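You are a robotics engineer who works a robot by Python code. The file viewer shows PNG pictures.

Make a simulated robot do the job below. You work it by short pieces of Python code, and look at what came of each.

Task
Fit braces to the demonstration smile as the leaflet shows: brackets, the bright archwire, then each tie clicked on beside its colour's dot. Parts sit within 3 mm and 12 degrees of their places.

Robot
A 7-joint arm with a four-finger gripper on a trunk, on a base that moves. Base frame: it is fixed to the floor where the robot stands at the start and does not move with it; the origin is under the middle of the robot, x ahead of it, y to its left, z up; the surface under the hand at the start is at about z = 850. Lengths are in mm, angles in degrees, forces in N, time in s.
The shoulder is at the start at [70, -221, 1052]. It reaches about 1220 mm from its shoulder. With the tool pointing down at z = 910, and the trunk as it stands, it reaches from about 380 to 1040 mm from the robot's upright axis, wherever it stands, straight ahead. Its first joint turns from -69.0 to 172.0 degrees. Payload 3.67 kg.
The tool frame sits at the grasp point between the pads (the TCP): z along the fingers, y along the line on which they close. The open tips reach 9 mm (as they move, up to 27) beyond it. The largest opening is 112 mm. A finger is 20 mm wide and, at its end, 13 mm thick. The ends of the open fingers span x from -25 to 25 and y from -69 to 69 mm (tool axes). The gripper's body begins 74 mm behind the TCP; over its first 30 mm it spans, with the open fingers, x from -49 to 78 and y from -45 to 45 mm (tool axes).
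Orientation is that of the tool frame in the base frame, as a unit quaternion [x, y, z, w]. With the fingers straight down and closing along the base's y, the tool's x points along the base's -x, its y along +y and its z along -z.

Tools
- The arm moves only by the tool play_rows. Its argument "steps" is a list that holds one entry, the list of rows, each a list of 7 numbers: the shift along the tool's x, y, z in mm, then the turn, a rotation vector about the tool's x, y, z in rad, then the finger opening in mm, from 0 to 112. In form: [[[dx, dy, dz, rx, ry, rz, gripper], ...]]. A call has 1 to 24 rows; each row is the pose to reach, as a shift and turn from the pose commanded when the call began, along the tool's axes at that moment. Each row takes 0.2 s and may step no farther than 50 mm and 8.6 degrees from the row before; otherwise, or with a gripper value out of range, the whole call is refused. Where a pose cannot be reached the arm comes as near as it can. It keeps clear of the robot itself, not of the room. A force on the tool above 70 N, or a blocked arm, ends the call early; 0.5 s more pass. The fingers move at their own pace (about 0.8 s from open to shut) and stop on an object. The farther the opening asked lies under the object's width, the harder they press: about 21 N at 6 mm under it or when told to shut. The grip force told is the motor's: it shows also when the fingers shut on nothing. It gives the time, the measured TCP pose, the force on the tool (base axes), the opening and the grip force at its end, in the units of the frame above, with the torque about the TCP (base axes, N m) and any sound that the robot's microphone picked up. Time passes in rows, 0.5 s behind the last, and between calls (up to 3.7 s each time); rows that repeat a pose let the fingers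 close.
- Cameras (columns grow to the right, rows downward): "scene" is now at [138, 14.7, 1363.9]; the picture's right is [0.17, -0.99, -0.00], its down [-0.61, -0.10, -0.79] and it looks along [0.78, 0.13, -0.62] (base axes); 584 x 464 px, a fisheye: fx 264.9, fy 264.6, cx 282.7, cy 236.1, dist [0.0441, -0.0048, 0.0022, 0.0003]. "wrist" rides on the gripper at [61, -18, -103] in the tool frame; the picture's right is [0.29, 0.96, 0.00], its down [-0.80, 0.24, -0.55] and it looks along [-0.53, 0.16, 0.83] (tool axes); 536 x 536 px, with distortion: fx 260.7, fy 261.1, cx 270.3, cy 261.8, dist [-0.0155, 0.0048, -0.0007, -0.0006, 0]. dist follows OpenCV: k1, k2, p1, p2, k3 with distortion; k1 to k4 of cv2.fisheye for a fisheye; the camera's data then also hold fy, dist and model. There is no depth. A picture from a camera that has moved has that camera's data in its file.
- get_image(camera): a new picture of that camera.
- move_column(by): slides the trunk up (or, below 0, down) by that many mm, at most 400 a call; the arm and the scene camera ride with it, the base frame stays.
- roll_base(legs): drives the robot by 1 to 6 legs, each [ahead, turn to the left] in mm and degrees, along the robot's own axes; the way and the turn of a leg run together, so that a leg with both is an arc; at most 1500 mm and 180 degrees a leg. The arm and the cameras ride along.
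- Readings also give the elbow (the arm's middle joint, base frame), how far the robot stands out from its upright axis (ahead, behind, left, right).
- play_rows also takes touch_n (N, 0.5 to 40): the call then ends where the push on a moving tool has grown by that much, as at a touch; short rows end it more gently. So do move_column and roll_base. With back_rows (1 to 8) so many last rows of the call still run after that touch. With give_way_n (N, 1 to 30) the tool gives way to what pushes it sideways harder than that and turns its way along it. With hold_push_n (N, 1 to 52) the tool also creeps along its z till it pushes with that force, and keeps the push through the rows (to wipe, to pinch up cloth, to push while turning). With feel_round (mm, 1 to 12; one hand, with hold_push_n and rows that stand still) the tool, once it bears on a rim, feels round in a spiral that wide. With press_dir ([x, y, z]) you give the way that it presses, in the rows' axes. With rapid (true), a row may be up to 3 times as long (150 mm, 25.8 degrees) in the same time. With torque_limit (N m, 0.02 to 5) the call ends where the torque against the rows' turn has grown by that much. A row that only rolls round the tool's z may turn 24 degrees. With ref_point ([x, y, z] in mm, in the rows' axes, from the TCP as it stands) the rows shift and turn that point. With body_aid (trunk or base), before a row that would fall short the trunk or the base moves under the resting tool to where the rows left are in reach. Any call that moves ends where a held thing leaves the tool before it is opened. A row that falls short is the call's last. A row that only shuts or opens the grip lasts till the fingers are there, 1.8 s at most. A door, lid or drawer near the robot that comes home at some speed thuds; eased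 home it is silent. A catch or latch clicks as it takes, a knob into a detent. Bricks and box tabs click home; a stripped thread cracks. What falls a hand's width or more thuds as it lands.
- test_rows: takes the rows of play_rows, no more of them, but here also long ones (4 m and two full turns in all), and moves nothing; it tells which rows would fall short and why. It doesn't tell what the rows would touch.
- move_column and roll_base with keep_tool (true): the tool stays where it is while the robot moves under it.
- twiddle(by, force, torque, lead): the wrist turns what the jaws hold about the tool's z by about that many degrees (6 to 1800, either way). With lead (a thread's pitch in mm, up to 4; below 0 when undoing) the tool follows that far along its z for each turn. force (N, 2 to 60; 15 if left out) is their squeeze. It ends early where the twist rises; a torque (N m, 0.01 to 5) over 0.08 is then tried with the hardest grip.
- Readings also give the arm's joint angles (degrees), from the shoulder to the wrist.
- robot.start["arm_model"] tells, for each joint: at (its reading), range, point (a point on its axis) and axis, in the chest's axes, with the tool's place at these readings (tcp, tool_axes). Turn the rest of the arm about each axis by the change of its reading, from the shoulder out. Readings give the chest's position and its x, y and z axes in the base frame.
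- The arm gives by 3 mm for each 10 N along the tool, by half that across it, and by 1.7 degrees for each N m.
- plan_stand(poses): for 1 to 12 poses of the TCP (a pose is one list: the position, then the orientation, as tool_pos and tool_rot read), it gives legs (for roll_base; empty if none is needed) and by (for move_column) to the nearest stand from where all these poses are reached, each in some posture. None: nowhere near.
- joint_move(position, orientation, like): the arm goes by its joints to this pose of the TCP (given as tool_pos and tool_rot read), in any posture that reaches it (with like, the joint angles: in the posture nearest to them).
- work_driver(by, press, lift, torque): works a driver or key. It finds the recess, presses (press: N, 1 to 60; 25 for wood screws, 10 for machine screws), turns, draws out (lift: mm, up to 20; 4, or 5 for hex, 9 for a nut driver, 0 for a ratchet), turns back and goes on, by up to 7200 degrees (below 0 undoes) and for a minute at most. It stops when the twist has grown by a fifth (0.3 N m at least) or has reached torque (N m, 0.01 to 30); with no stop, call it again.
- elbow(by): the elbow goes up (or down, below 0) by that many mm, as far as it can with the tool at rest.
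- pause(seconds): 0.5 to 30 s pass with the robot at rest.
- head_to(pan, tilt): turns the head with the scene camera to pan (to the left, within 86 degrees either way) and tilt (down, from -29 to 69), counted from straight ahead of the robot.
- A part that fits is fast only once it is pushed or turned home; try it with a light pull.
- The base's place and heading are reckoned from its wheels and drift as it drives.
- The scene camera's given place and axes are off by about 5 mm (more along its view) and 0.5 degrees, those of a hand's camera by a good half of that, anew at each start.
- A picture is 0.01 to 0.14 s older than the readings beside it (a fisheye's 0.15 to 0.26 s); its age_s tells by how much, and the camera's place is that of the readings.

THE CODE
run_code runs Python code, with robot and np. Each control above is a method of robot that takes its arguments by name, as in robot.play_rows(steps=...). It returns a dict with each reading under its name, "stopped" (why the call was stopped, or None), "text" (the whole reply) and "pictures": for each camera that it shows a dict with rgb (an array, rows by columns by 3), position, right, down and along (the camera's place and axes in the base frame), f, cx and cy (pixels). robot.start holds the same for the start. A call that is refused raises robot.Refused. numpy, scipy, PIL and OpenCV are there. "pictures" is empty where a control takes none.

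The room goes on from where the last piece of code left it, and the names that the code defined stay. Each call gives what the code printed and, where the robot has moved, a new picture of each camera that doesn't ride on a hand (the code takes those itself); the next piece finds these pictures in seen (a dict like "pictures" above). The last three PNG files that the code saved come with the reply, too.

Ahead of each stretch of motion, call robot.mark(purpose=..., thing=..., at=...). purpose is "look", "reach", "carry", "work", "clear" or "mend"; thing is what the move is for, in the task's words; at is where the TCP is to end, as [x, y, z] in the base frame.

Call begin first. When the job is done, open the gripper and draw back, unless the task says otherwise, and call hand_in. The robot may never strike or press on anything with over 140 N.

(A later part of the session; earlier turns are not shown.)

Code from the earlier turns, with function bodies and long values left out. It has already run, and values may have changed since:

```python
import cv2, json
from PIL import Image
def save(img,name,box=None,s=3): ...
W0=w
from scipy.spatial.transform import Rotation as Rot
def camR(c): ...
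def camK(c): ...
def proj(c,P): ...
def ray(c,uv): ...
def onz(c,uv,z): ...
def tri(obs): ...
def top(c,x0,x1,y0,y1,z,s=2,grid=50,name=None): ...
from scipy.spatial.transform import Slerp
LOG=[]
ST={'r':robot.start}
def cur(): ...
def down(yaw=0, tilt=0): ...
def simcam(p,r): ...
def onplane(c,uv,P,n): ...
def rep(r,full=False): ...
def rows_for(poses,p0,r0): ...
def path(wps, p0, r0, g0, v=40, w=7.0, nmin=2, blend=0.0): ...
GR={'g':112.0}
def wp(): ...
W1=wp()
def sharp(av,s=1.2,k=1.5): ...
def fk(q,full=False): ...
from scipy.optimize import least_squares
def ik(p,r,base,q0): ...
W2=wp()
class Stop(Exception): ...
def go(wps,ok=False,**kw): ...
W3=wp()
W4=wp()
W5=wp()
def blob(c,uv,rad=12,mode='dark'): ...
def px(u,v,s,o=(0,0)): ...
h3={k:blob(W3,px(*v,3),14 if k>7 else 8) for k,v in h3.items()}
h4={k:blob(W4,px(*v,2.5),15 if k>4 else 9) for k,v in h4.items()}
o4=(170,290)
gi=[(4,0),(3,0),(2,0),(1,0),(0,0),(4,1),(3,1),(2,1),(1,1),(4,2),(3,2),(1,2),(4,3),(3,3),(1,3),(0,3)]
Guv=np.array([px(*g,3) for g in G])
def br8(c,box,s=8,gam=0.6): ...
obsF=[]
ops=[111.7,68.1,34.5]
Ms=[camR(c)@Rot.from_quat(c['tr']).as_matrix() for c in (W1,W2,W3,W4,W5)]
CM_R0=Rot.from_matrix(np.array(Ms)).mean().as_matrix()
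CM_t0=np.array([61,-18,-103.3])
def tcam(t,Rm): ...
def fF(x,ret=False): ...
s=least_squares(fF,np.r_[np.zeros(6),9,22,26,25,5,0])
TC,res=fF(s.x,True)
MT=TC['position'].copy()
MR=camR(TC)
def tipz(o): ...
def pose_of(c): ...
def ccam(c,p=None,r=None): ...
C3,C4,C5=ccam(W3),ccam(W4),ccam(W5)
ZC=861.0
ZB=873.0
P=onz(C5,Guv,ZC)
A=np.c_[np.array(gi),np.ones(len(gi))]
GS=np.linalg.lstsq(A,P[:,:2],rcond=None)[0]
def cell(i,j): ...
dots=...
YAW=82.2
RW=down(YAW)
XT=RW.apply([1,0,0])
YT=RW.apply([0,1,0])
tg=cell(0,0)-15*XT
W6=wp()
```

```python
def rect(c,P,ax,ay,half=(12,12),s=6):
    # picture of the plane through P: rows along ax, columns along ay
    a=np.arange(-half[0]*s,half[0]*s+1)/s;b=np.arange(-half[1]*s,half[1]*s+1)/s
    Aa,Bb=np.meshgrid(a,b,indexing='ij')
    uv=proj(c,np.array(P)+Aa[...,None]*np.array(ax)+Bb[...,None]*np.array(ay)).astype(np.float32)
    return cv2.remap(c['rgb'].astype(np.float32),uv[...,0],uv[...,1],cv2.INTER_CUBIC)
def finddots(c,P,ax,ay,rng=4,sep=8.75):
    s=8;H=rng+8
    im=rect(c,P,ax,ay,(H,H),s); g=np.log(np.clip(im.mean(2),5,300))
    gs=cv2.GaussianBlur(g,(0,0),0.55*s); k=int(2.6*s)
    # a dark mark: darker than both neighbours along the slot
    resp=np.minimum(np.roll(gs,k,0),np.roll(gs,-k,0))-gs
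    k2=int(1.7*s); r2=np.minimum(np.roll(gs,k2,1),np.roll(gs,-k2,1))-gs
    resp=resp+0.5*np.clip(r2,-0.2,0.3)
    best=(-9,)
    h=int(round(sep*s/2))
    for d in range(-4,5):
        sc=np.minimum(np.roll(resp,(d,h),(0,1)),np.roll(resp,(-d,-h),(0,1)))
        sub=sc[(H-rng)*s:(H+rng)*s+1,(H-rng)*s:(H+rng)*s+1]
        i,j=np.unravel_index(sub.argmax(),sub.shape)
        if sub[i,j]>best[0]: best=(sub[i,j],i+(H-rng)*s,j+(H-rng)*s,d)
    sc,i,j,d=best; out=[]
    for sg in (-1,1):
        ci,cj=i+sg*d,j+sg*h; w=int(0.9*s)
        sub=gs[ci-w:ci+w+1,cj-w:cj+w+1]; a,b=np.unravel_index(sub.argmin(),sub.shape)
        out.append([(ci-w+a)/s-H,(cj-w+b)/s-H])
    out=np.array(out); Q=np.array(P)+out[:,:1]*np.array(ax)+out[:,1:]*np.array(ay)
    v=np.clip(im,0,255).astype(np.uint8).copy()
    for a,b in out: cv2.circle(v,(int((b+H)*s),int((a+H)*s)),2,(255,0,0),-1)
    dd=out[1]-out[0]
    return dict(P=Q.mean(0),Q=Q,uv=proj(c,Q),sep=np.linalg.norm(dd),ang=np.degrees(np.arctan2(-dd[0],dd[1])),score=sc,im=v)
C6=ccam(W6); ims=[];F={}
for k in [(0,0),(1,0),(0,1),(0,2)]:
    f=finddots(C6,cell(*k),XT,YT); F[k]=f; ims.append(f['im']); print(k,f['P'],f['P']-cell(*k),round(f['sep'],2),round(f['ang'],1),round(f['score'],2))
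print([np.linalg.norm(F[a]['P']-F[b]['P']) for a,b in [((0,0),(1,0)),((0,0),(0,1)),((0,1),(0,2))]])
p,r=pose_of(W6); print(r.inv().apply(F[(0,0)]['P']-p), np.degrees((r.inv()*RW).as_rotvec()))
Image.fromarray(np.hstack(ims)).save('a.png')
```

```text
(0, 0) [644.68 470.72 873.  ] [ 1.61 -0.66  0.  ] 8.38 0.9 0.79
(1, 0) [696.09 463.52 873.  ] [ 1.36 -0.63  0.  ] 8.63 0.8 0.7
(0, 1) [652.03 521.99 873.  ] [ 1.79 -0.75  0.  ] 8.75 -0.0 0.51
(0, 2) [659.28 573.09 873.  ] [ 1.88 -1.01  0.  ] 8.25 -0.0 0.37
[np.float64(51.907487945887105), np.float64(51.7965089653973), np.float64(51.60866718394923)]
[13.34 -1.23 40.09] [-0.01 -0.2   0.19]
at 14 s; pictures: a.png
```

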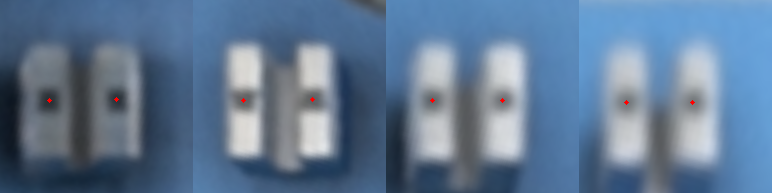

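```python
def rel(rows,ok=False,full=False,**kw):
    rows=[[float(x) for x in (list(r[:3])+[0,0,0]+[r[3]] if len(r)==4 else r)] for r in rows]
    r=robot.play_rows(steps=[rows],**kw); GR['g']=rows[-1][6]; rep(r,full)
    if r['stopped'] and not ok and 'touch_n' not in kw: raise Stop(r['text'])
    return r
_rep=rep
def rep(r,full=False):
    ST['r']=r; LOG.append({k:v for k,v in r.items() if k!='pictures'})
    if full: print(r['text']); return r
    extra={k:v for k,v in r.items() if k not in robot.start and k not in('pictures','text','stops so far',"joints allow a turn about the tool's z of")}
    print('t',r['clock'],'p',r['tool_pos'],'F',r['contact_force'],'T',r['ft_torque'],'open',r['opening'],'grip',r['grip_force'],('STOP '+r['stopped']) if r['stopped'] else '',extra if extra else '')
    return r
rel([(-1.5,-1.1,9,25),(-1.7,-1.2,18,23),(-1.7,-1.2,22,22),(-1.7,-1.2,22,7),(-1.7,-1.2,22,7)],full=True)
W7=wp(); save(W7['rgb'],'a.png',(180,120,380,320),5)
```

```text
clock: 15.9
tool_pos: [647.1, 486.5, 891.0]
tool_rot: [-0.658, 0.753, 0.0, 0.0]
contact_force: [0.0, 0.8, 4.8]
mean force: [0.13, -0.43, 5.56]
ft_torque: [-0.05, 0.01, 0.04]
opening: 14.1
grip_force: 13.5
joint angles: [138.6, -15.0, 43.0, 93.9, -24.3, -48.4, -3.0]
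elbow: [560.3, 116.3, 1406.6]
joints allow a turn about the tool's z of: [0.0, -200.0]
trunk travel left (down, up): [-500.0, 340.0]
robot x, y, heading: [147.0, 26.2, 20.6]
stands out: [694.0, 280.0, 324.0, 304.0]
chest position: [149.7, 25.5, 1052.5]
chest axes: [[0.9358, 0.3525, 0.0001], [-0.3525, 0.9358, 0.0002], [-0.0001, -0.0002, 1.0]]
head pan, tilt: [9.8, 38.1]
stops so far: 1
at 16 s; pictures: scene, a.png
```

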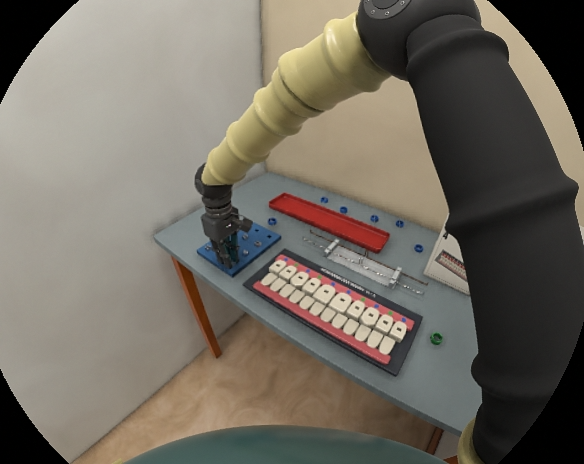

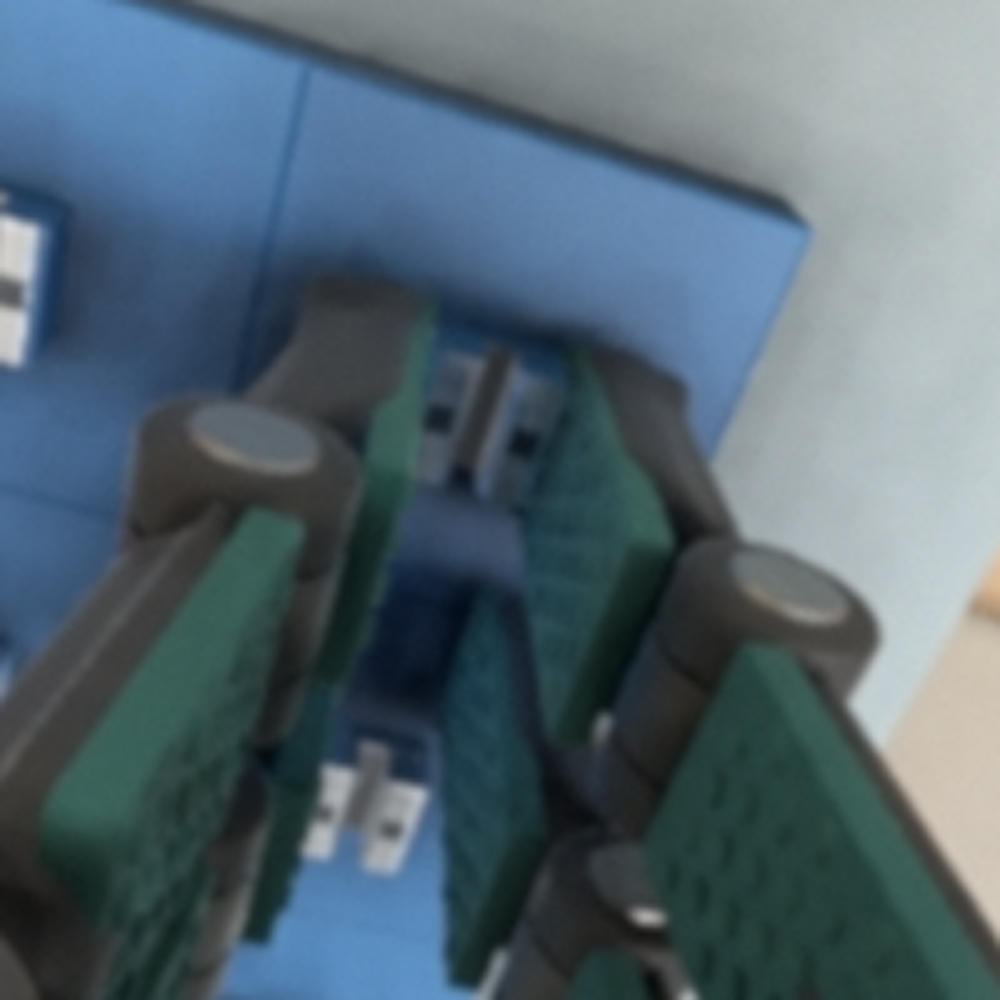

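```python
def tc(c):
    d=dict(c); d['position']=MT.copy(); d['right'],d['down'],d['along']=MR; return d
EX,EY,EZ=np.eye(3)
T7=tc(W7); T6=tc(W6)
for z in (17,18,19,20):
    a=finddots(T7,[15,0,z],EX,EY,2); b=finddots(T7,[15-52,0,z],EX,EY,2)
    cn=onplane(T7,[px(810,232,5,(180,120))],np.array([0,0,z+12.]),EZ)[0]; g=onplane(T7,[px(308,68,5,(180,120))],np.array([0,0,z+12.]),EZ)[0]
    print(z,a['P'],round(a['sep'],2),round(a['ang'],1),b['P'],np.linalg.norm(a['P']-b['P']).round(2),cn,np.linalg.norm(cn-g).round(2))
# sockets
H={}
for k in h3: H.setdefault(k,[]).append(onz(C3,[h3[k]],875.3)[0])
for k in h4: H.setdefault(k,[]).append(onz(C4,[h4[k]],875.3)[0])
H={k:np.mean(v,0) for k,v in H.items()}
HP=np.array([H[k] for k in range(1,11)]); HC=HP.mean(0); u=np.linalg.svd(HP-HC)[2][0]; u*=np.sign(u[1])
print(np.degrees(np.arctan2(u[0],u[1])),(HP-HC)@u,(HP-HC)@np.cross(u,[0,0,1]))
sk=(HP-HC)@u; sk=(sk-sk[::-1])/2; print(sk)
H={k:HC+u*sk[k-1] for k in range(1,11)}; UROW=u
p,r=cur()
tg=H[10]-15*XT; tg[2]=875.3+12+18.5+17
robot.mark(purpose='carry',thing='bracket',at=[*tg[:2],906])
go([(p+[0,0,14],RW,7),(p+[0,-4,36],RW,7),(p+[0,-45,55],RW,7),(tg+[4,50,18],RW,7),(tg,RW,7)],v=42,test=True)
```

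```text
17 [16.19 -0.19 17.  ] 8.88 0.8 [-34.94  -0.31  17.  ] 51.13 [41.16 26.75 29.  ] 51.48
18 [15.81  0.   18.  ] 9.0 0.8 [-35.75  -0.25  18.  ] 51.56 [41.   27.07 30.  ] 51.87
19 [15.5   0.12 19.  ] 9.0 1.6 [-36.5   0.   19. ] 52.0 [40.85 27.39 31.  ] 52.25
20 [15.12  0.31 20.  ] 9.13 1.6 [-37.25   0.06  20.  ] 52.38 [40.7  27.72 32.  ] 52.63
7.858197664247897 [ 169.69  134.65   97.76   61.22   22.04  -22.36  -61.44  -97.72 -134.64 -169.21] [-0.04 -0.17 -0.14  0.32  0.08 -0.07  0.19  0.09 -0.05 -0.21]
[ 169.45  134.64   97.74   61.33   22.2   -22.2   -61.33  -97.74 -134.64 -169.45]
14 every row is in reach
at 16 s; pictures: scene
```

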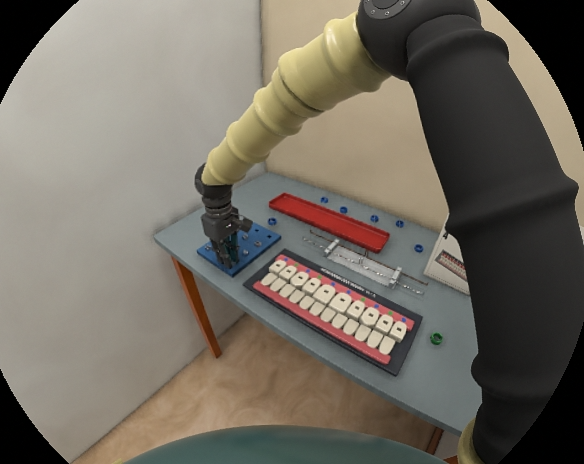

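```python
def path(wps,p0,r0,g0,v=46,w=7.5,nmin=2,rad=25):
    P=[np.array(p0,float)]+[np.array(a[0],float) for a in wps]; Rs=[r0]+[a[1] for a in wps]; G=[g0]+[a[2] for a in wps]
    L=np.array([max(np.linalg.norm(P[i+1]-P[i])/v,np.degrees((Rs[i].inv()*Rs[i+1]).magnitude())/w,1e-3) for i in range(len(wps))])
    S=np.r_[0,np.cumsum(L)]; T=S[-1]; P=np.array(P)
    up=[0.22,0.45,0.75]; dn=[0.14,0.36,0.68]
    n=nmin
    while True:
        sp=np.array([min(up[i] if i<3 else 1,dn[n-1-i] if n-1-i<3 else 1) for i in range(n)])
        if sp.sum()>=T: break
        n+=1
    s=np.cumsum(sp)/sp.sum()*T; s[-1]=T
    sl=Slerp(S,Rot.concatenate(Rs))
    return [(np.array([np.interp(a,S,P[:,k]) for k in range(3)]),sl(min(a,T)),float(np.interp(a,S,G))) for a in s]
def _go(wps,v=46,w=7.5,nmin=2,hold=0,test=False,full=False,gnow=None,org=None,**kw):
    p0,r0=org if org is not None else cur()
    wps=[(a[0],a[1] if len(a)>1 and a[1] is not None else r0,a[2] if len(a)>2 else GR['g']) for a in wps]
    ps=path(wps,p0,r0,GR['g'] if gnow is None else gnow,v,w,nmin); ps+= [ps[-1]]*hold
    rows=rows_for(ps,p0,r0)
    if test:
        print(len(rows),robot.test_rows(steps=[rows[:24]])['text']); return
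    assert len(rows)<=24,len(rows)
    r=robot.play_rows(steps=[rows],**kw); GR['g']=wps[-1][2]
    return rep(r,full)
p,r=pose_of(W7)
tg=H[10]-28*XT; tg[2]=875.3+50
robot.mark(purpose='carry',thing='bracket',at=[*(H[10]-15.6*XT)[:2],906])
go([(p+[0,0,26],RW,7),(p+[0,-15,46],RW,7),(p+[0,-60,56],RW,7),(tg+[5,45,14],RW,7),(tg,RW,7)],org=(p,r),full=True)
W8=wp(); save(W8['rgb'],'a.png',(160,60,400,300),5); print(tg,pose_of(W8)[0])
```

```text
clock: 19.1
tool_pos: [649.8, 45.5, 923.9]
tool_rot: [-0.655, 0.755, 0.0, -0.002]
contact_force: [-0.1, -0.5, 0.3]
ft_torque: [0.04, 0.01, 0.02]
opening: 14.1
grip_force: 13.5
joint angles: [162.4, 18.2, 19.5, 138.9, -40.1, -36.7, -12.8]
elbow: [519.2, -235.1, 1518.2]
joints allow a turn about the tool's z of: [160.0, -190.0]
trunk travel left (down, up): [-500.0, 340.0]
robot x, y, heading: [147.0, 26.2, 20.6]
stands out: [545.0, 280.0, 300.0, 457.0]
chest position: [150.1, 25.3, 1052.3]
chest axes: [[0.9358, 0.3525, -0.0002], [-0.3525, 0.9358, 0.0005], [0.0003, -0.0004, 1.0]]
head pan, tilt: [9.8, 38.1]
stops so far: 1
[648.53  46.57 925.3 ] [649.38  45.35 924.66]
at 19 s; pictures: scene, a.png
```

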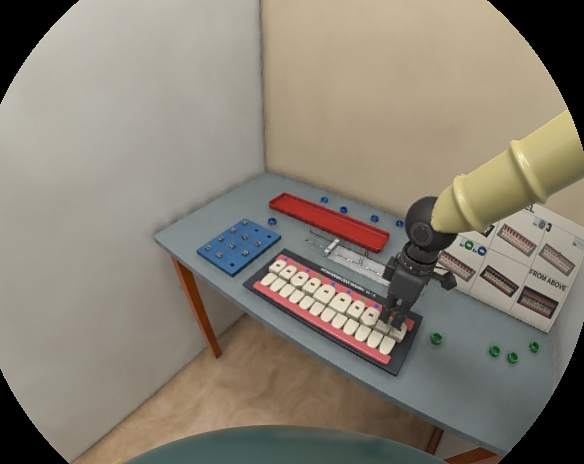

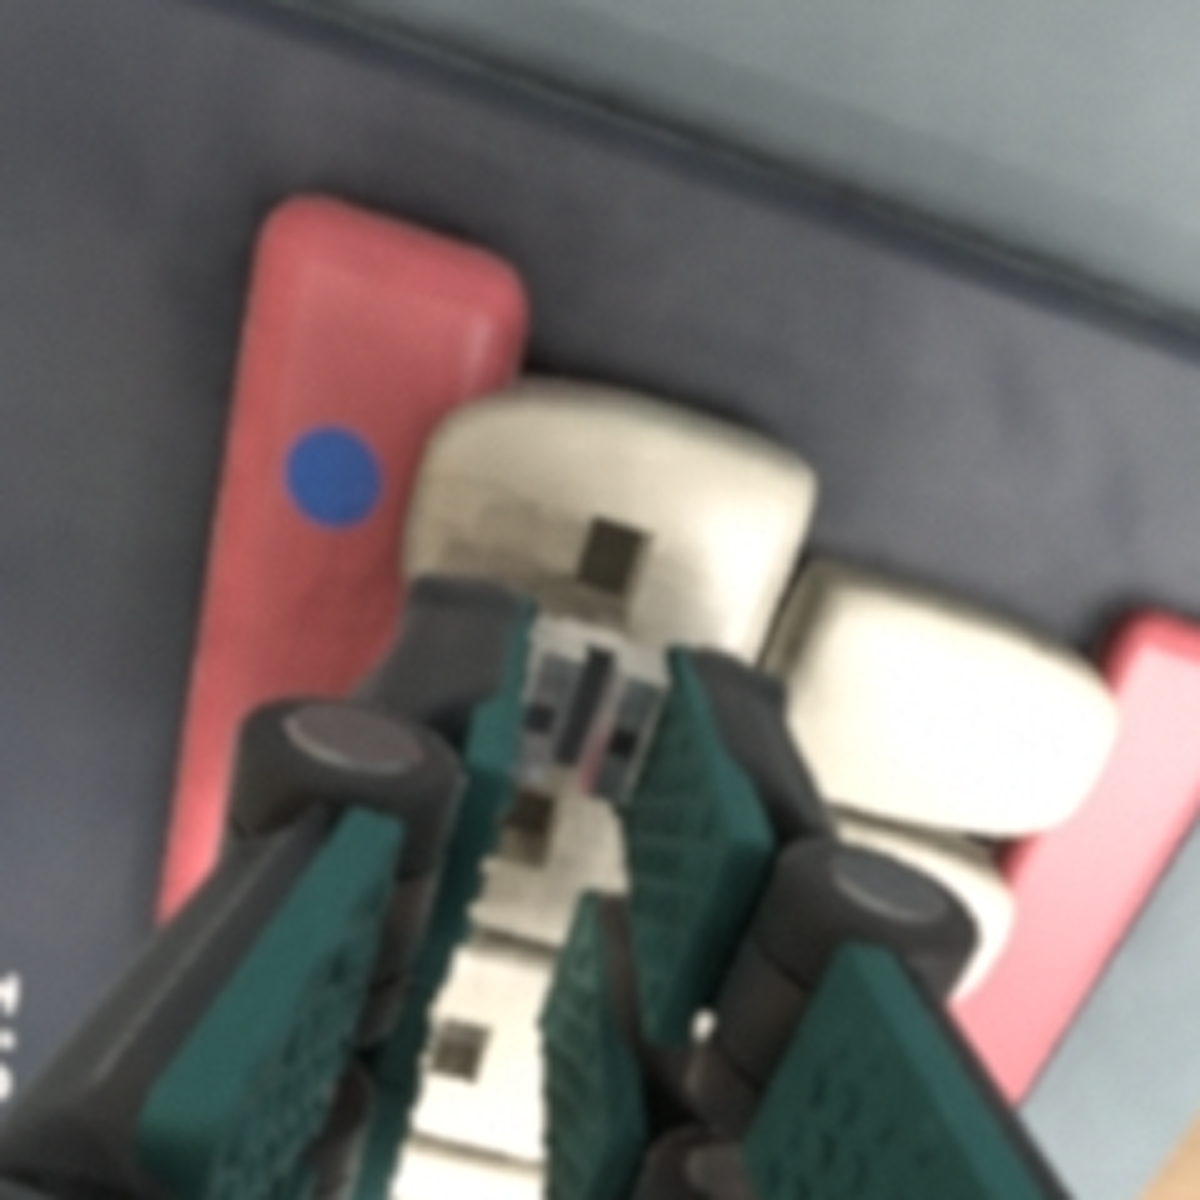

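```python
def findhole(c,P,ax=None,ay=None,rng=4,size=(10.6,7.6)):
    ax=EX if ax is None else ax; ay=EY if ay is None else ay
    s=8;Hh=rng+9
    im=rect(c,P,ax,ay,(Hh,Hh),s); g=np.log(np.clip(im.mean(2),5,300))
    g=cv2.GaussianBlur(g,(0,0),0.3*s)
    gx=np.gradient(g,axis=0)*s; gy=np.gradient(g,axis=1)*s
    a=int(size[0]*s/2);b=int(size[1]*s/2)
    ex_=cv2.blur(gx,(int(b*1.4)|1,1)); ey_=cv2.blur(gy,(1,int(a*1.4)|1))
    sc=np.roll(ex_,-a,0)-np.roll(ex_,a,0)+np.roll(ey_,-b,1)-np.roll(ey_,b,1)
    sub=sc[(Hh-rng)*s:(Hh+rng)*s+1,(Hh-rng)*s:(Hh+rng)*s+1]
    i,j=np.unravel_index(sub.argmax(),sub.shape); i+=(Hh-rng)*s;j+=(Hh-rng)*s
    gl=cv2.GaussianBlur(im.mean(2),(0,0),0.3*s)
    e2=cv2.blur(np.gradient(gl,axis=0),(int(b*1.4)|1,1)); e3=cv2.blur(np.gradient(gl,axis=1),(1,int(a*1.4)|1))
    def pk(v,c0,sg):
        w=int(1.2*s); t=sg*v[c0-w:c0+w+1]; t=np.clip(t-0.5*t.max(),0,None); return c0-w+(t*np.arange(len(t))).sum()/max(t.sum(),1e-9)
    x0,x1,y0,y1=pk(e2[:,j],i-a,-1),pk(e2[:,j],i+a,1),pk(e3[i],j-b,-1),pk(e3[i],j+b,1)
    v=np.clip(im,0,255).astype(np.uint8).copy(); cv2.rectangle(v,(int(y0),int(x0)),(int(y1),int(x1)),(255,0,0),1)
    return dict(P=np.array(P)+((x0+x1)/2/s-Hh)*np.array(ax)+((y0+y1)/2/s-Hh)*np.array(ay),size=np.array([x1-x0,y1-y0])/s,score=sub.max(),im=v)
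T8=tc(W8); p,r=pose_of(W8)
hb=finddots(T8,[15.6,0,18.7],EX,EY,2); print('held',hb['P'],hb['sep'],hb['ang'])
ims=[cv2.resize(hb['im'],(209,209))]
for k in (10,8):
    e=r.inv().apply(H[k]-p); f=findhole(T8,e); print(k,e,f['P'],f['size'],f['score']); ims.append(f['im'])
for z in (48,49,50,51):
    a=findhole(T8,[27,0,z]);b=findhole(T8,[27-71.7,0,z]);print(z,a['P'],b['P'],np.linalg.norm(a['P']-b['P']))
print(sk[7]-sk[9], np.degrees((r.inv()*RW).as_rotvec()))
save(np.hstack(ims),'a.png',None,2)
```

```text
held [15.6   0.06 18.7 ] 8.87852042853988 1.6135389328811822
10 [26.75  0.81 49.45] [23.47  1.35 49.45] [11.75  7.07] 1.6552408
8 [-44.96   1.07  49.22] [-47.4    1.82  49.22] [10.04  6.56] 1.2096373
48 [23.78  1.18 48.  ] [-46.53   1.67  48.  ] 70.31047376722299
49 [23.58  1.3  49.  ] [-47.25   1.79  49.  ] 70.82393526219792
50 [23.34  1.41 50.  ] [-47.94   1.91  50.  ] 71.2845556551353
51 [23.11  1.53 51.  ] [-48.65   2.03  51.  ] 71.76297861047297
71.71078560269194 [ 0.08 -0.19 -0.26]
at 19 s; pictures: a.png
```

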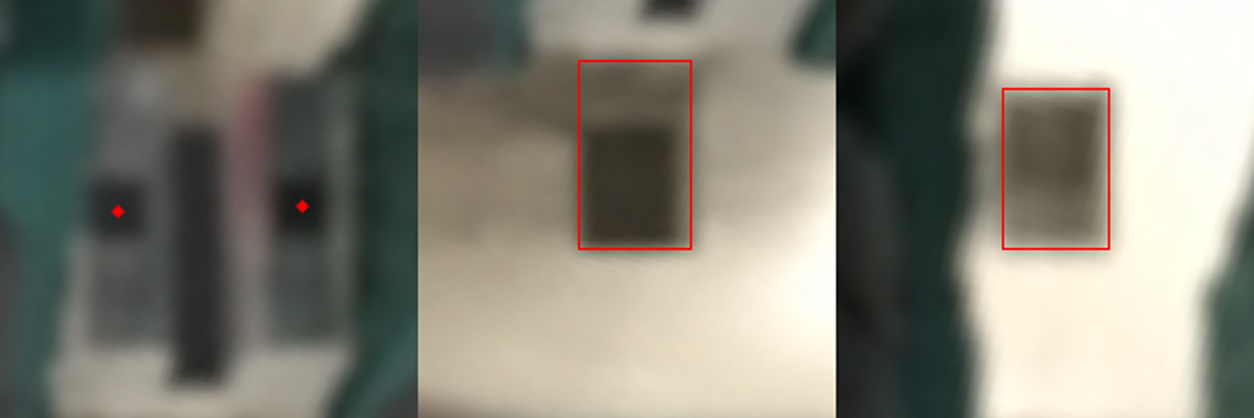

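```python
dx,dy=8.55,1.25
rel([(dx*0.8,dy*0.8,2,7),(dx,dy,6,7),(dx,dy,9,7),(dx,dy,12,7),(dx,dy,15,7),(dx,dy,18,7),(dx,dy,20,7),(dx,dy,21.5,7)],touch_n=6,full=True)
W9=wp(); save(W9['rgb'],'a.png',(160,60,400,300),5); print(pose_of(W8)[0],pose_of(W9)[0])
hb=finddots(tc(W9),[15.6,0,18.7],EX,EY,2); print('held',hb['P'],hb['sep'],hb['ang'])
```

```text
clock: 20.8
tool_pos: [645.5, 38.2, 914.1]
tool_rot: [-0.655, 0.755, -0.002, -0.003]
contact_force: [0.8, -0.9, 0.4]
ft_torque: [0.0, -0.03, -0.04]
opening: 14.1
grip_force: 13.2
joint angles: [162.0, 17.7, 18.3, 140.1, -41.1, -34.7, -12.5]
elbow: [521.5, -227.9, 1516.3]
joints allow a turn about the tool's z of: [160.0, -190.0]
trunk travel left (down, up): [-500.0, 340.0]
robot x, y, heading: [147.0, 26.2, 20.6]
stands out: [539.0, 280.0, 300.0, 451.0]
chest position: [150.1, 25.5, 1052.3]
chest axes: [[0.9358, 0.3525, -0.0002], [-0.3525, 0.9358, 0.0003], [0.0003, -0.0002, 1.0]]
head pan, tilt: [9.8, 38.1]
stops so far: 1
stopped in row 5: the force on the tool changed by as much as was asked; the commanded pose now lies on the row's line, as far along as the tool got
[649.38  45.35 924.66] [645.4   38.16 914.17]
held [15.6   0.06 18.7 ] 8.87852042853988 1.6135389328811822
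at 21 s; pictures: scene, a.png
```

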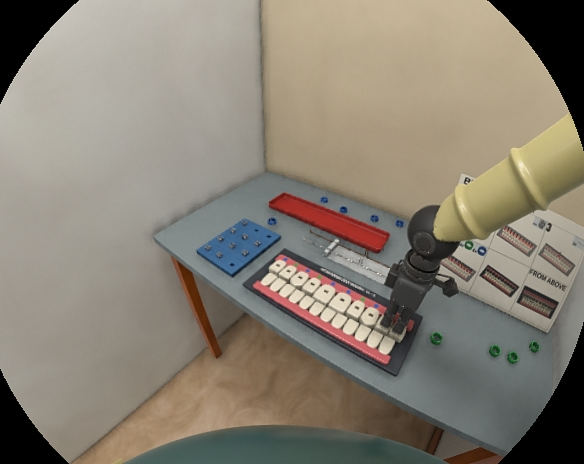

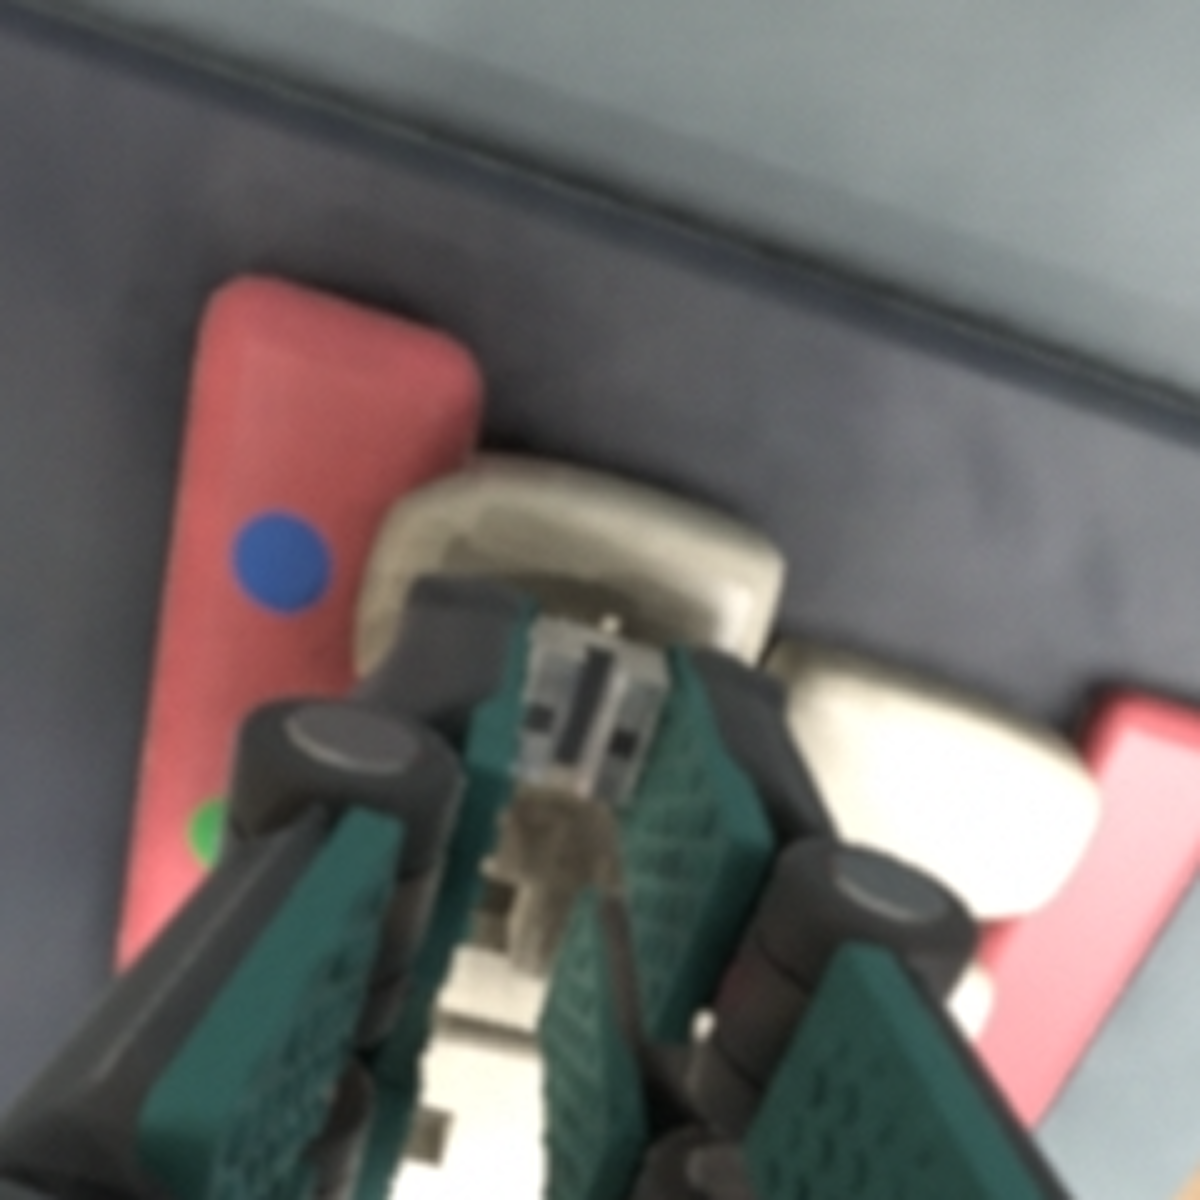

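```python
def finddot(c,P,ax=None,ay=None,rng=4):
    ax=EX if ax is None else ax; ay=EY if ay is None else ay
    s=6;Hh=rng+8
    im=rect(c,P,ax,ay,(Hh,Hh),s)
    R_,G_,B_=im[...,0],im[...,1],im[...,2]
    q=(np.maximum(G_,B_)-R_)/(im.sum(2)+10)
    pink=np.percentile(q,10); hi_=np.percentile(q,93)
    sat=(im.max(2)-im.min(2))
    m=(q>(pink+hi_)/2)&(sat>0)
    # edge points: radial search from the blob's core
    core=q>pink+0.85*(hi_-pink)
    n,lab,st,ce=cv2.connectedComponentsWithStats(core.astype(np.uint8)); k=1+st[1:,4].argmax(); cy,cx=ce[k][1],ce[k][0]
    from scipy.ndimage import map_coordinates as mc
    lin=np.maximum(G_,B_)-R_
    pts=[]
    for a in np.arange(0,360,10):
        rr=np.arange(2,8.5,0.05)*s; Y=cy+rr*np.cos(np.radians(a));X=cx+rr*np.sin(np.radians(a))
        v=mc(lin,[Y,X],order=1,mode='nearest'); o=v[np.argmin(v)]
        if o>-35: continue
        t=np.nonzero(v<(v[0]+o)/2)[0][0]; pts.append((Y[t],X[t]))
    pts=np.array(pts)/s-Hh
    f=least_squares(lambda x:np.hypot(*(pts-x[:2]).T)-x[2],[cy/s-Hh,cx/s-Hh,5.3],loss='soft_l1',f_scale=0.1)
    return dict(P=np.array(P)+f.x[0]*np.array(ax)+f.x[1]*np.array(ay),r=f.x[2],n=len(pts),rms=np.sqrt(np.mean(f.fun**2)))
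T9=tc(W9)
NG=np.cross(UROW,[0,0,1]) # towards the upper gum
print(NG)
for C,ks in ((C3,(10,9,8)),(C4,(5,4))):
  for k in ks:
    f=findhole(C,H[k],-UROW,-NG); d=finddot(C,H[k]+33*NG-[0,0,3.5],-UROW,-NG); e=d['P']-f['P']
    print(k,'hole',f['P']-H[k],f['size'],'dot',round(e@UROW,2),round(e@NG,2),round(d['r'],2),d['n'],round(d['rms'],2))
for T,z,x in ((T8,49.6,24),(T9,39,15.6)):
    d=finddot(T,[x,-33,z+3.5]); f=findhole(T,[x-71.7,0,z]); print(d,f['P'],f['size'])
save(f['im'],'a.png',None,2)
```

```text
[ 0.99 -0.14  0.  ]
10 hole [-0.14  0.34  0.  ] [10.1   6.97] dot -0.22 33.24 5.42 36 0.04
9 hole [-0.02  0.03  0.  ] [9.95 6.9 ] dot 0.1 33.18 5.34 36 0.03
8 hole [0.14 0.02 0.  ] [10.05  6.93] dot 0.04 33.18 5.29 32 0.08
5 hole [-0.33 -0.08  0.  ] [10.05  6.92] dot 0.01 33.34 5.37 36 0.05
4 hole [-0.14  0.16  0.  ] [10.03  6.84] dot 0.12 33.21 5.34 36 0.05
{'P': array([ 23.95, -31.9 ,  53.1 ]), 'r': np.float64(5.456673266730321), 'n': 36, 'rms': np.float64(0.03220994880088194)} [-47.66   1.87  49.6 ] [10.06  6.57]
{'P': array([ 16.  , -34.64,  42.5 ]), 'r': np.float64(5.455773964491902), 'n': 36, 'rms': np.float64(0.04089148279262169)} [-55.9   -2.15  39.  ] [10.22  8.96]
at 21 s; pictures: a.png
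```

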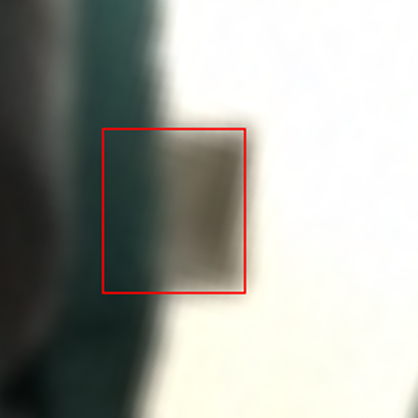

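```python
DOTY=33.23
robot.mark(purpose='mend',thing='bracket',at=[*(H[10]-15.6*XT)[:2],906])
rel([(0.2,-0.7,-1,7),(0.4,-1.45,-1,7)])
W10=wp(); T10=tc(W10); d=finddot(T10,[15.6,-33,43.5]); print(d,d['P'][1]+DOTY,pose_of(W10)[0],ST['r']['tool_rot'],ST['r']['joint angles'])
f=findhole(T10,[15.6-71.7,0,40]);print(f['P'],f['size'])
```

```text
t 21.7 p [646.8, 35.5, 914.4] F [0.2, -0.6, 0.1] T [-0.01, 0.0, -0.01] open 14.1 grip 13.5  
{'P': array([ 14.89, -33.69,  43.5 ]), 'r': np.float64(5.422088613762183), 'n': 36, 'rms': np.float64(0.03204894014235552)} -0.4620763334159079 [646.42  35.48 915.05] [-0.655, 0.755, 0.0, -0.002] [162.2, 18.0, 18.2, 140.0, -41.1, -35.0, -12.7]
[-56.7   -1.32  40.  ] [10.14  9.12]
at 22 s; pictures: scene
```

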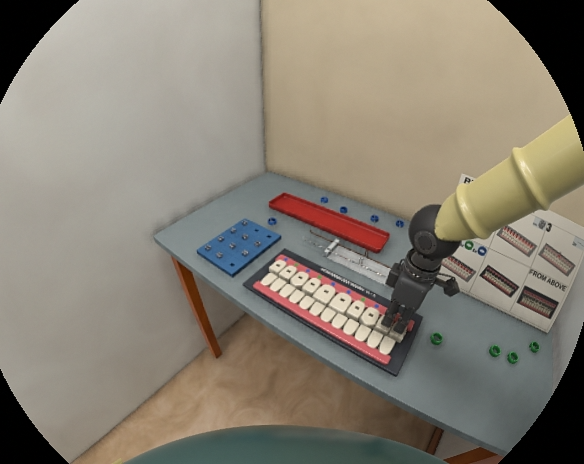

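```python
robot.mark(purpose='work',thing='bracket',at=[*(H[10]-15.6*XT)[:2],906])
dx,dy=-0.6,-0.45
rel([(dx,dy,1,7),(dx,dy,3,7),(dx,dy,6,7),(dx,dy,9,7),(dx,dy,11,7),(dx,dy,13,7)],touch_n=8,full=True)
W11=wp(); T11=tc(W11); p,r=pose_of(W11); z=p[2]-875.3
d=finddot(T11,[15.6,-33,z+3.5]); print(z,d,d['P'][1]+DOTY)
save(W11['rgb'],'a.png',(160,60,400,300),4)
```

```text
clock: 23.5
tool_pos: [646.4, 36.4, 906.8]
tool_rot: [-0.656, 0.755, -0.003, -0.003]
contact_force: [0.7, -2.1, 0.5]
ft_torque: [-0.06, 0.0, 0.05]
opening: 14.1
grip_force: 12.9
joint angles: [161.3, 16.9, 17.9, 140.1, -41.6, -33.6, -12.2]
elbow: [522.5, -219.1, 1514.1]
joints allow a turn about the tool's z of: [160.0, -190.0]
trunk travel left (down, up): [-500.0, 340.0]
robot x, y, heading: [147.0, 26.2, 20.6]
stands out: [539.0, 280.0, 300.0, 445.0]
chest position: [150.1, 25.2, 1052.3]
chest axes: [[0.9358, 0.3526, -0.0001], [-0.3526, 0.9358, 0.0006], [0.0003, -0.0005, 1.0]]
head pan, tilt: [9.8, 38.1]
stops so far: 1
stopped in row 6: the force on the tool changed by as much as was asked; the commanded pose now lies on the row's line, as far along as the tool got
31.100217167349797 {'P': array([ 15.34, -33.66,  34.6 ]), 'r': np.float64(5.4393028040628195), 'n': 36, 'rms': np.float64(0.03982481636399233)} -0.4299987384263133
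at 23 s; pictures: scene, a.png
```

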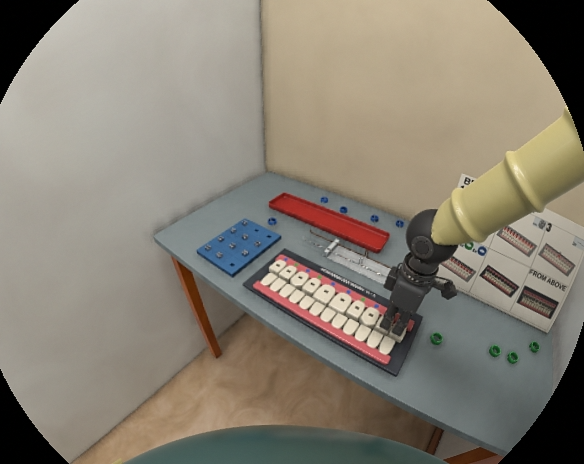

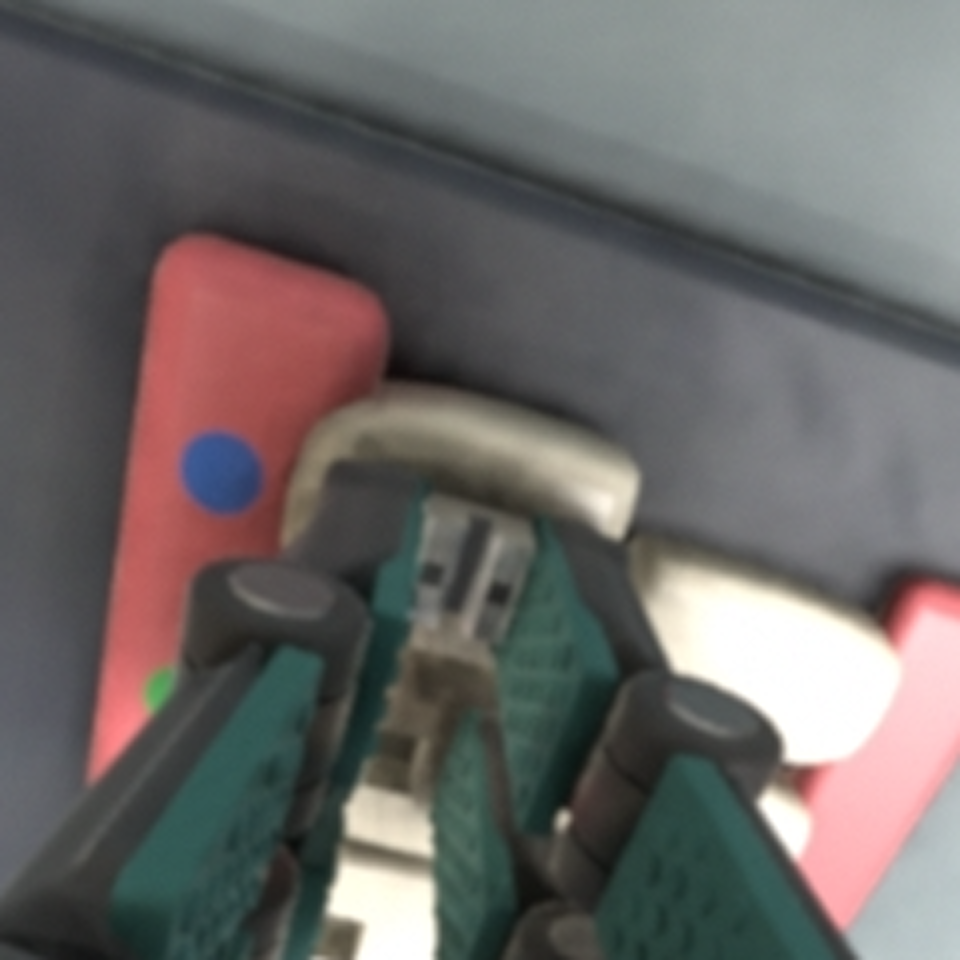

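```python
rel([(0,0,2,7),(0,0,4,7),(0,0,5,7),(0,0,5,7)],full=True)
W12=wp(); hb=finddots(tc(W12),[15.6,0,18.7],EX,EY,2); print('held',hb['P'],hb['sep'],hb['ang'])
rel([(0,0,-4,7),(0,0,-6.5,7),(0,0,-6.5,7),(0,0,-6.5,7)])
W13=wp(); hb=finddots(tc(W13),[15.6,0,18.7],EX,EY,2); print('held',hb['P'],hb['sep'],hb['ang'])
for W in (W11,W12,W13):
    d=finddot(tc(W),[15.6,-33,34.6]); print(d, pose_of(W)[0])
```

```text
clock: 24.3
tool_pos: [646.3, 36.2, 906.6]
tool_rot: [-0.656, 0.755, -0.001, -0.001]
contact_force: [1.4, -5.0, 13.7]
ft_torque: [0.06, 0.04, -0.01]
opening: 14.1
grip_force: 12.7
joint angles: [161.3, 17.0, 17.7, 140.2, -41.8, -33.2, -12.2]
elbow: [525.0, -219.1, 1512.8]
joints allow a turn about the tool's z of: [170.0, -190.0]
trunk travel left (down, up): [-500.0, 340.0]
robot x, y, heading: [147.0, 26.2, 20.6]
stands out: [538.0, 280.0, 300.0, 445.0]
chest position: [149.1, 25.6, 1051.2]
chest axes: [[0.9358, 0.3524, 0.0004], [-0.3524, 0.9358, 0.0005], [-0.0002, -0.0006, 1.0]]
head pan, tilt: [9.8, 38.1]
stops so far: 1
held [15.66  0.06 18.7 ] 8.875880238038366 0.8069294551023745
t 25.2 p [647.8, 37.3, 908.4] F [-1.8, -3.9, -0.5] T [-0.06, 0.03, 0.0] open 14.1 grip 12.4  {'mean force': [-0.66, -3.27, -0.64]}
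held [15.72  0.06 18.7 ] 8.87852042853988 1.6135389328811822
{'P': array([ 15.34, -33.66,  34.6 ]), 'r': np.float64(5.440506691962851), 'n': 36, 'rms': np.float64(0.03824796434745196)} [645.93  36.71 906.4 ]
{'P': array([ 15.28, -33.72,  34.6 ]), 'r': np.float64(5.446376633991341), 'n': 36, 'rms': np.float64(0.04272447260649867)} [646.2   36.67 907.06]
{'P': array([ 15.95, -32.85,  34.6 ]), 'r': np.float64(5.375473955349475), 'n': 36, 'rms': np.float64(0.04011882043991092)} [647.85  36.96 908.17]
at 25 s; pictures: scene
```

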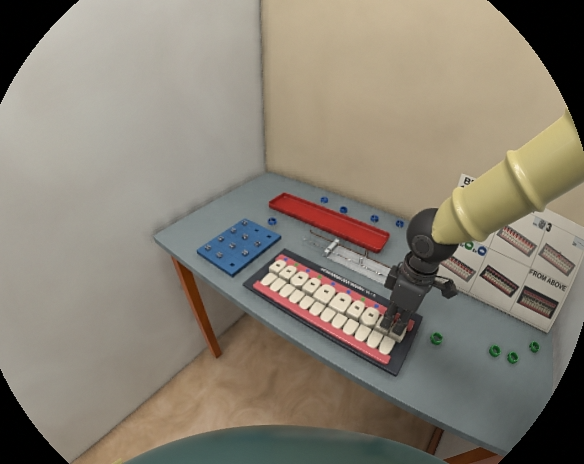

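```python
rel([(0.3,0,3,0),(0.4,0,6,0),(0.4,0,9,0),(0.4,0,11,0),(0.4,0,11,0)],full=True)
W14=wp(); hb=finddots(tc(W14),[15.6,0,18.7],EX,EY,2); print('held',hb['P'],hb['sep'],hb['ang'])
d=finddot(tc(W14),[15.6,-33,34.6]); print(d, pose_of(W14)[0])
save(W14['rgb'],'a.png',(220,140,340,260),8)
```

```text
clock: 26.3
tool_pos: [647.3, 36.6, 905.8]
tool_rot: [-0.655, 0.755, -0.002, -0.001]
contact_force: [-0.8, -7.3, 28.1]
ft_torque: [0.0, 0.11, -0.02]
opening: 14.1
grip_force: 13.2
joint angles: [161.1, 16.9, 17.7, 140.0, -41.7, -33.3, -12.5]
elbow: [525.6, -218.6, 1514.5]
joints allow a turn about the tool's z of: [170.0, -190.0]
trunk travel left (down, up): [-500.0, 340.0]
robot x, y, heading: [147.0, 26.2, 20.6]
stands out: [539.0, 280.0, 300.0, 445.0]
chest position: [147.9, 25.6, 1051.6]
chest axes: [[0.9359, 0.3523, 0.0013], [-0.3523, 0.9359, 0.0005], [-0.001, -0.0009, 1.0]]
head pan, tilt: [9.8, 38.1]
heard: snap
stops so far: 1
held [15.72  0.06 18.7 ] 8.87852042853988 1.6135389328811822
{'P': array([ 15.27, -32.99,  34.6 ]), 'r': np.float64(5.467323767109518), 'n': 36, 'rms': np.float64(0.03241848164715629)} [647.53  36.21 905.87]
at 26 s; pictures: scene, a.png
```

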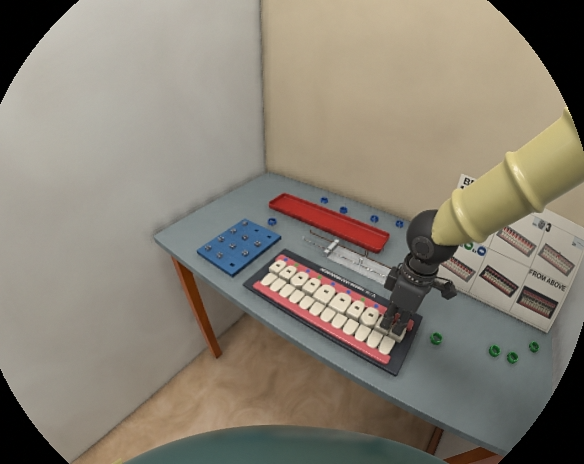

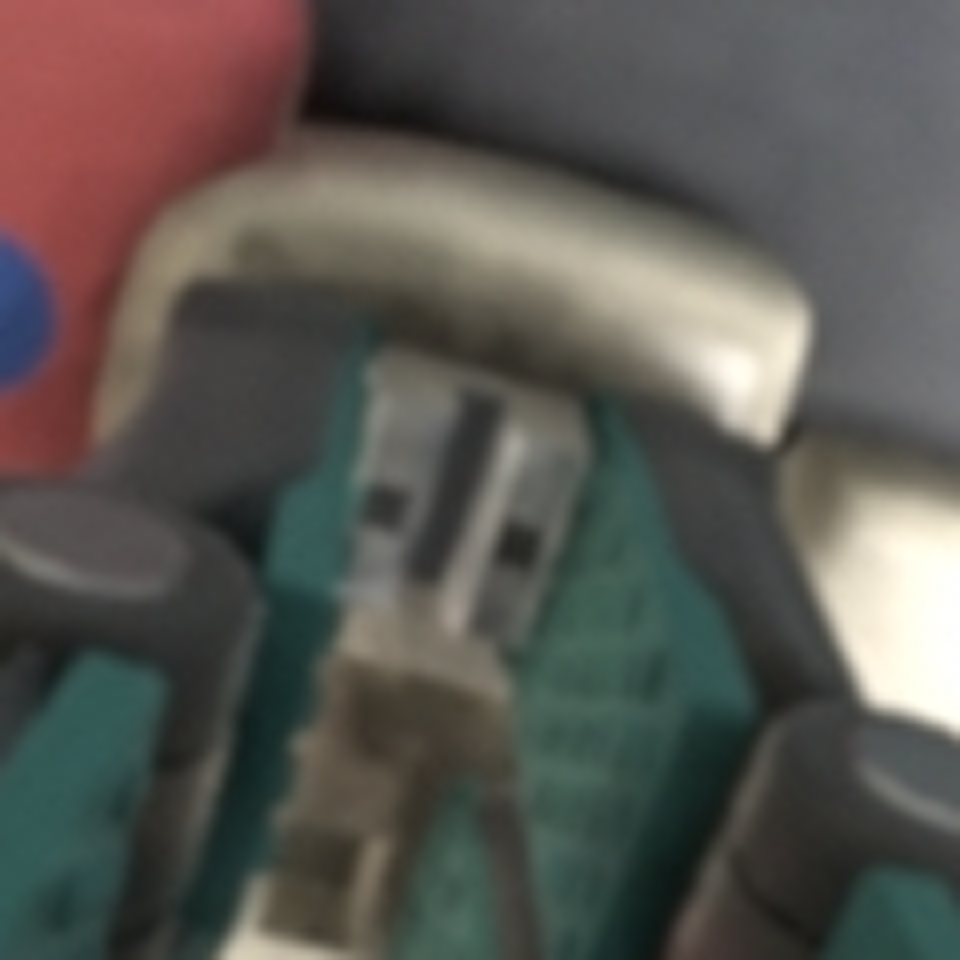

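```python
rel([(0,0,-6,0),(0,0,-10.5,0),(0,0,-10.5,0),(0,0,-10.5,0)])
W15=wp(); d=finddot(tc(W15),[15.6,-33,34.6]); print(d, pose_of(W15)[0])
```

```text
t 27.2 p [646.9, 37.5, 906.2] F [-0.7, -2.0, 0.8] T [-0.07, 0.01, 0.0] open 14.1 grip 13.0  {'mean force': [-0.11, -2.42, 0.24], 'heard': 'pop'}
{'P': array([ 15.84, -33.23,  34.6 ]), 'r': np.float64(5.392255527976855), 'n': 36, 'rms': np.float64(0.03969326246434239)} [647.06  37.06 907.03]
at 27 s; pictures: scene
```

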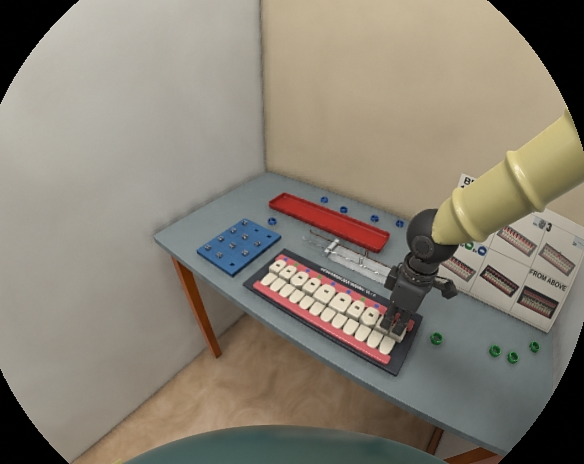

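```python
robot.mark(purpose='mend',thing='bracket',at=[*(H[10]-15.6*XT)[:2],906])
rel([(0,0,-3,0),(0,0,-5.5,0),(0,0,-5.5,0),(0.3,0,-2,0),(0.5,0,1,0),(0.7,0,4,0),(0.8,0,6,0),(0.8,0,7.3,0),(0.8,0,7.3,0),(0.8,0,7.3,0)])
W=wp(); d=finddot(tc(W),[15.6,-33,34.6]); print(d, pose_of(W)[0])
```

```text
t 29.3 p [646.3, 36.6, 905.3] F [1.1, -4.0, 19.2] T [-0.14, 0.04, -0.01] open 14.1 grip 13.1  {'mean force': [1.24, -4.89, 18.85], 'heard': 'snap'}
{'P': array([ 15.05, -33.31,  34.6 ]), 'r': np.float64(5.448313483965403), 'n': 36, 'rms': np.float64(0.031547434894082606)} [647.08  36.07 906.08]
at 29 s; pictures: scene
```

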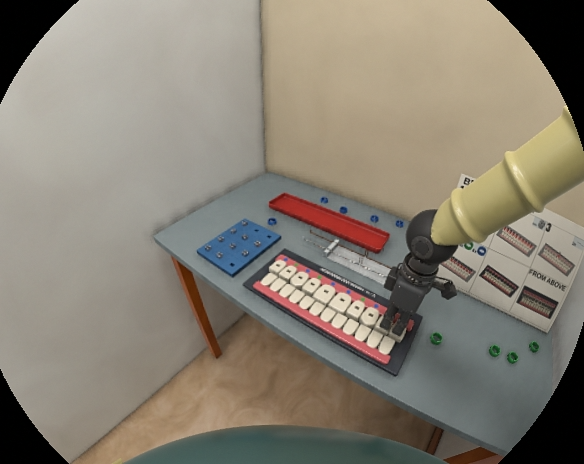

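```python
robot.mark(purpose='work',thing='bracket',at=[*(H[10]-15.6*XT)[:2],906])
r=rel([(0,0,-3,0),(0,0,-5,0),(0,0,-5.6,0),(0,0,-5.6,0),(0,0,-5.6,0)])
fz=r['mean force'][2]
if 'heard' not in r:
    dz=-(fz+1.5)/3.1
    r=rel([(0,0,dz,0),(0,0,dz,0),(0,0,dz,0)])
W=wp(); d=finddot(tc(W),[15.6,-33,34.6]); print(d, pose_of(W)[0])
```

```text
t 30.4 p [646.4, 36.5, 905.3] F [-0.6, 0.9, 0.5] T [-0.01, 0.01, -0.03] open 14.1 grip 12.7  {'mean force': [-1.07, 0.87, 0.43]}
t 31.1 p [646.4, 36.5, 905.4] F [-1.1, 1.7, -3.0] T [0.04, 0.01, -0.01] open 14.1 grip 12.9  {'mean force': [-1.14, 1.44, -3.13]}
{'P': array([ 14.99, -33.3 ,  34.6 ]), 'r': np.float64(5.4539210607385975), 'n': 36, 'rms': np.float64(0.03351065390339345)} [646.85  36.13 906.16]
at 31 s; pictures: scene
```

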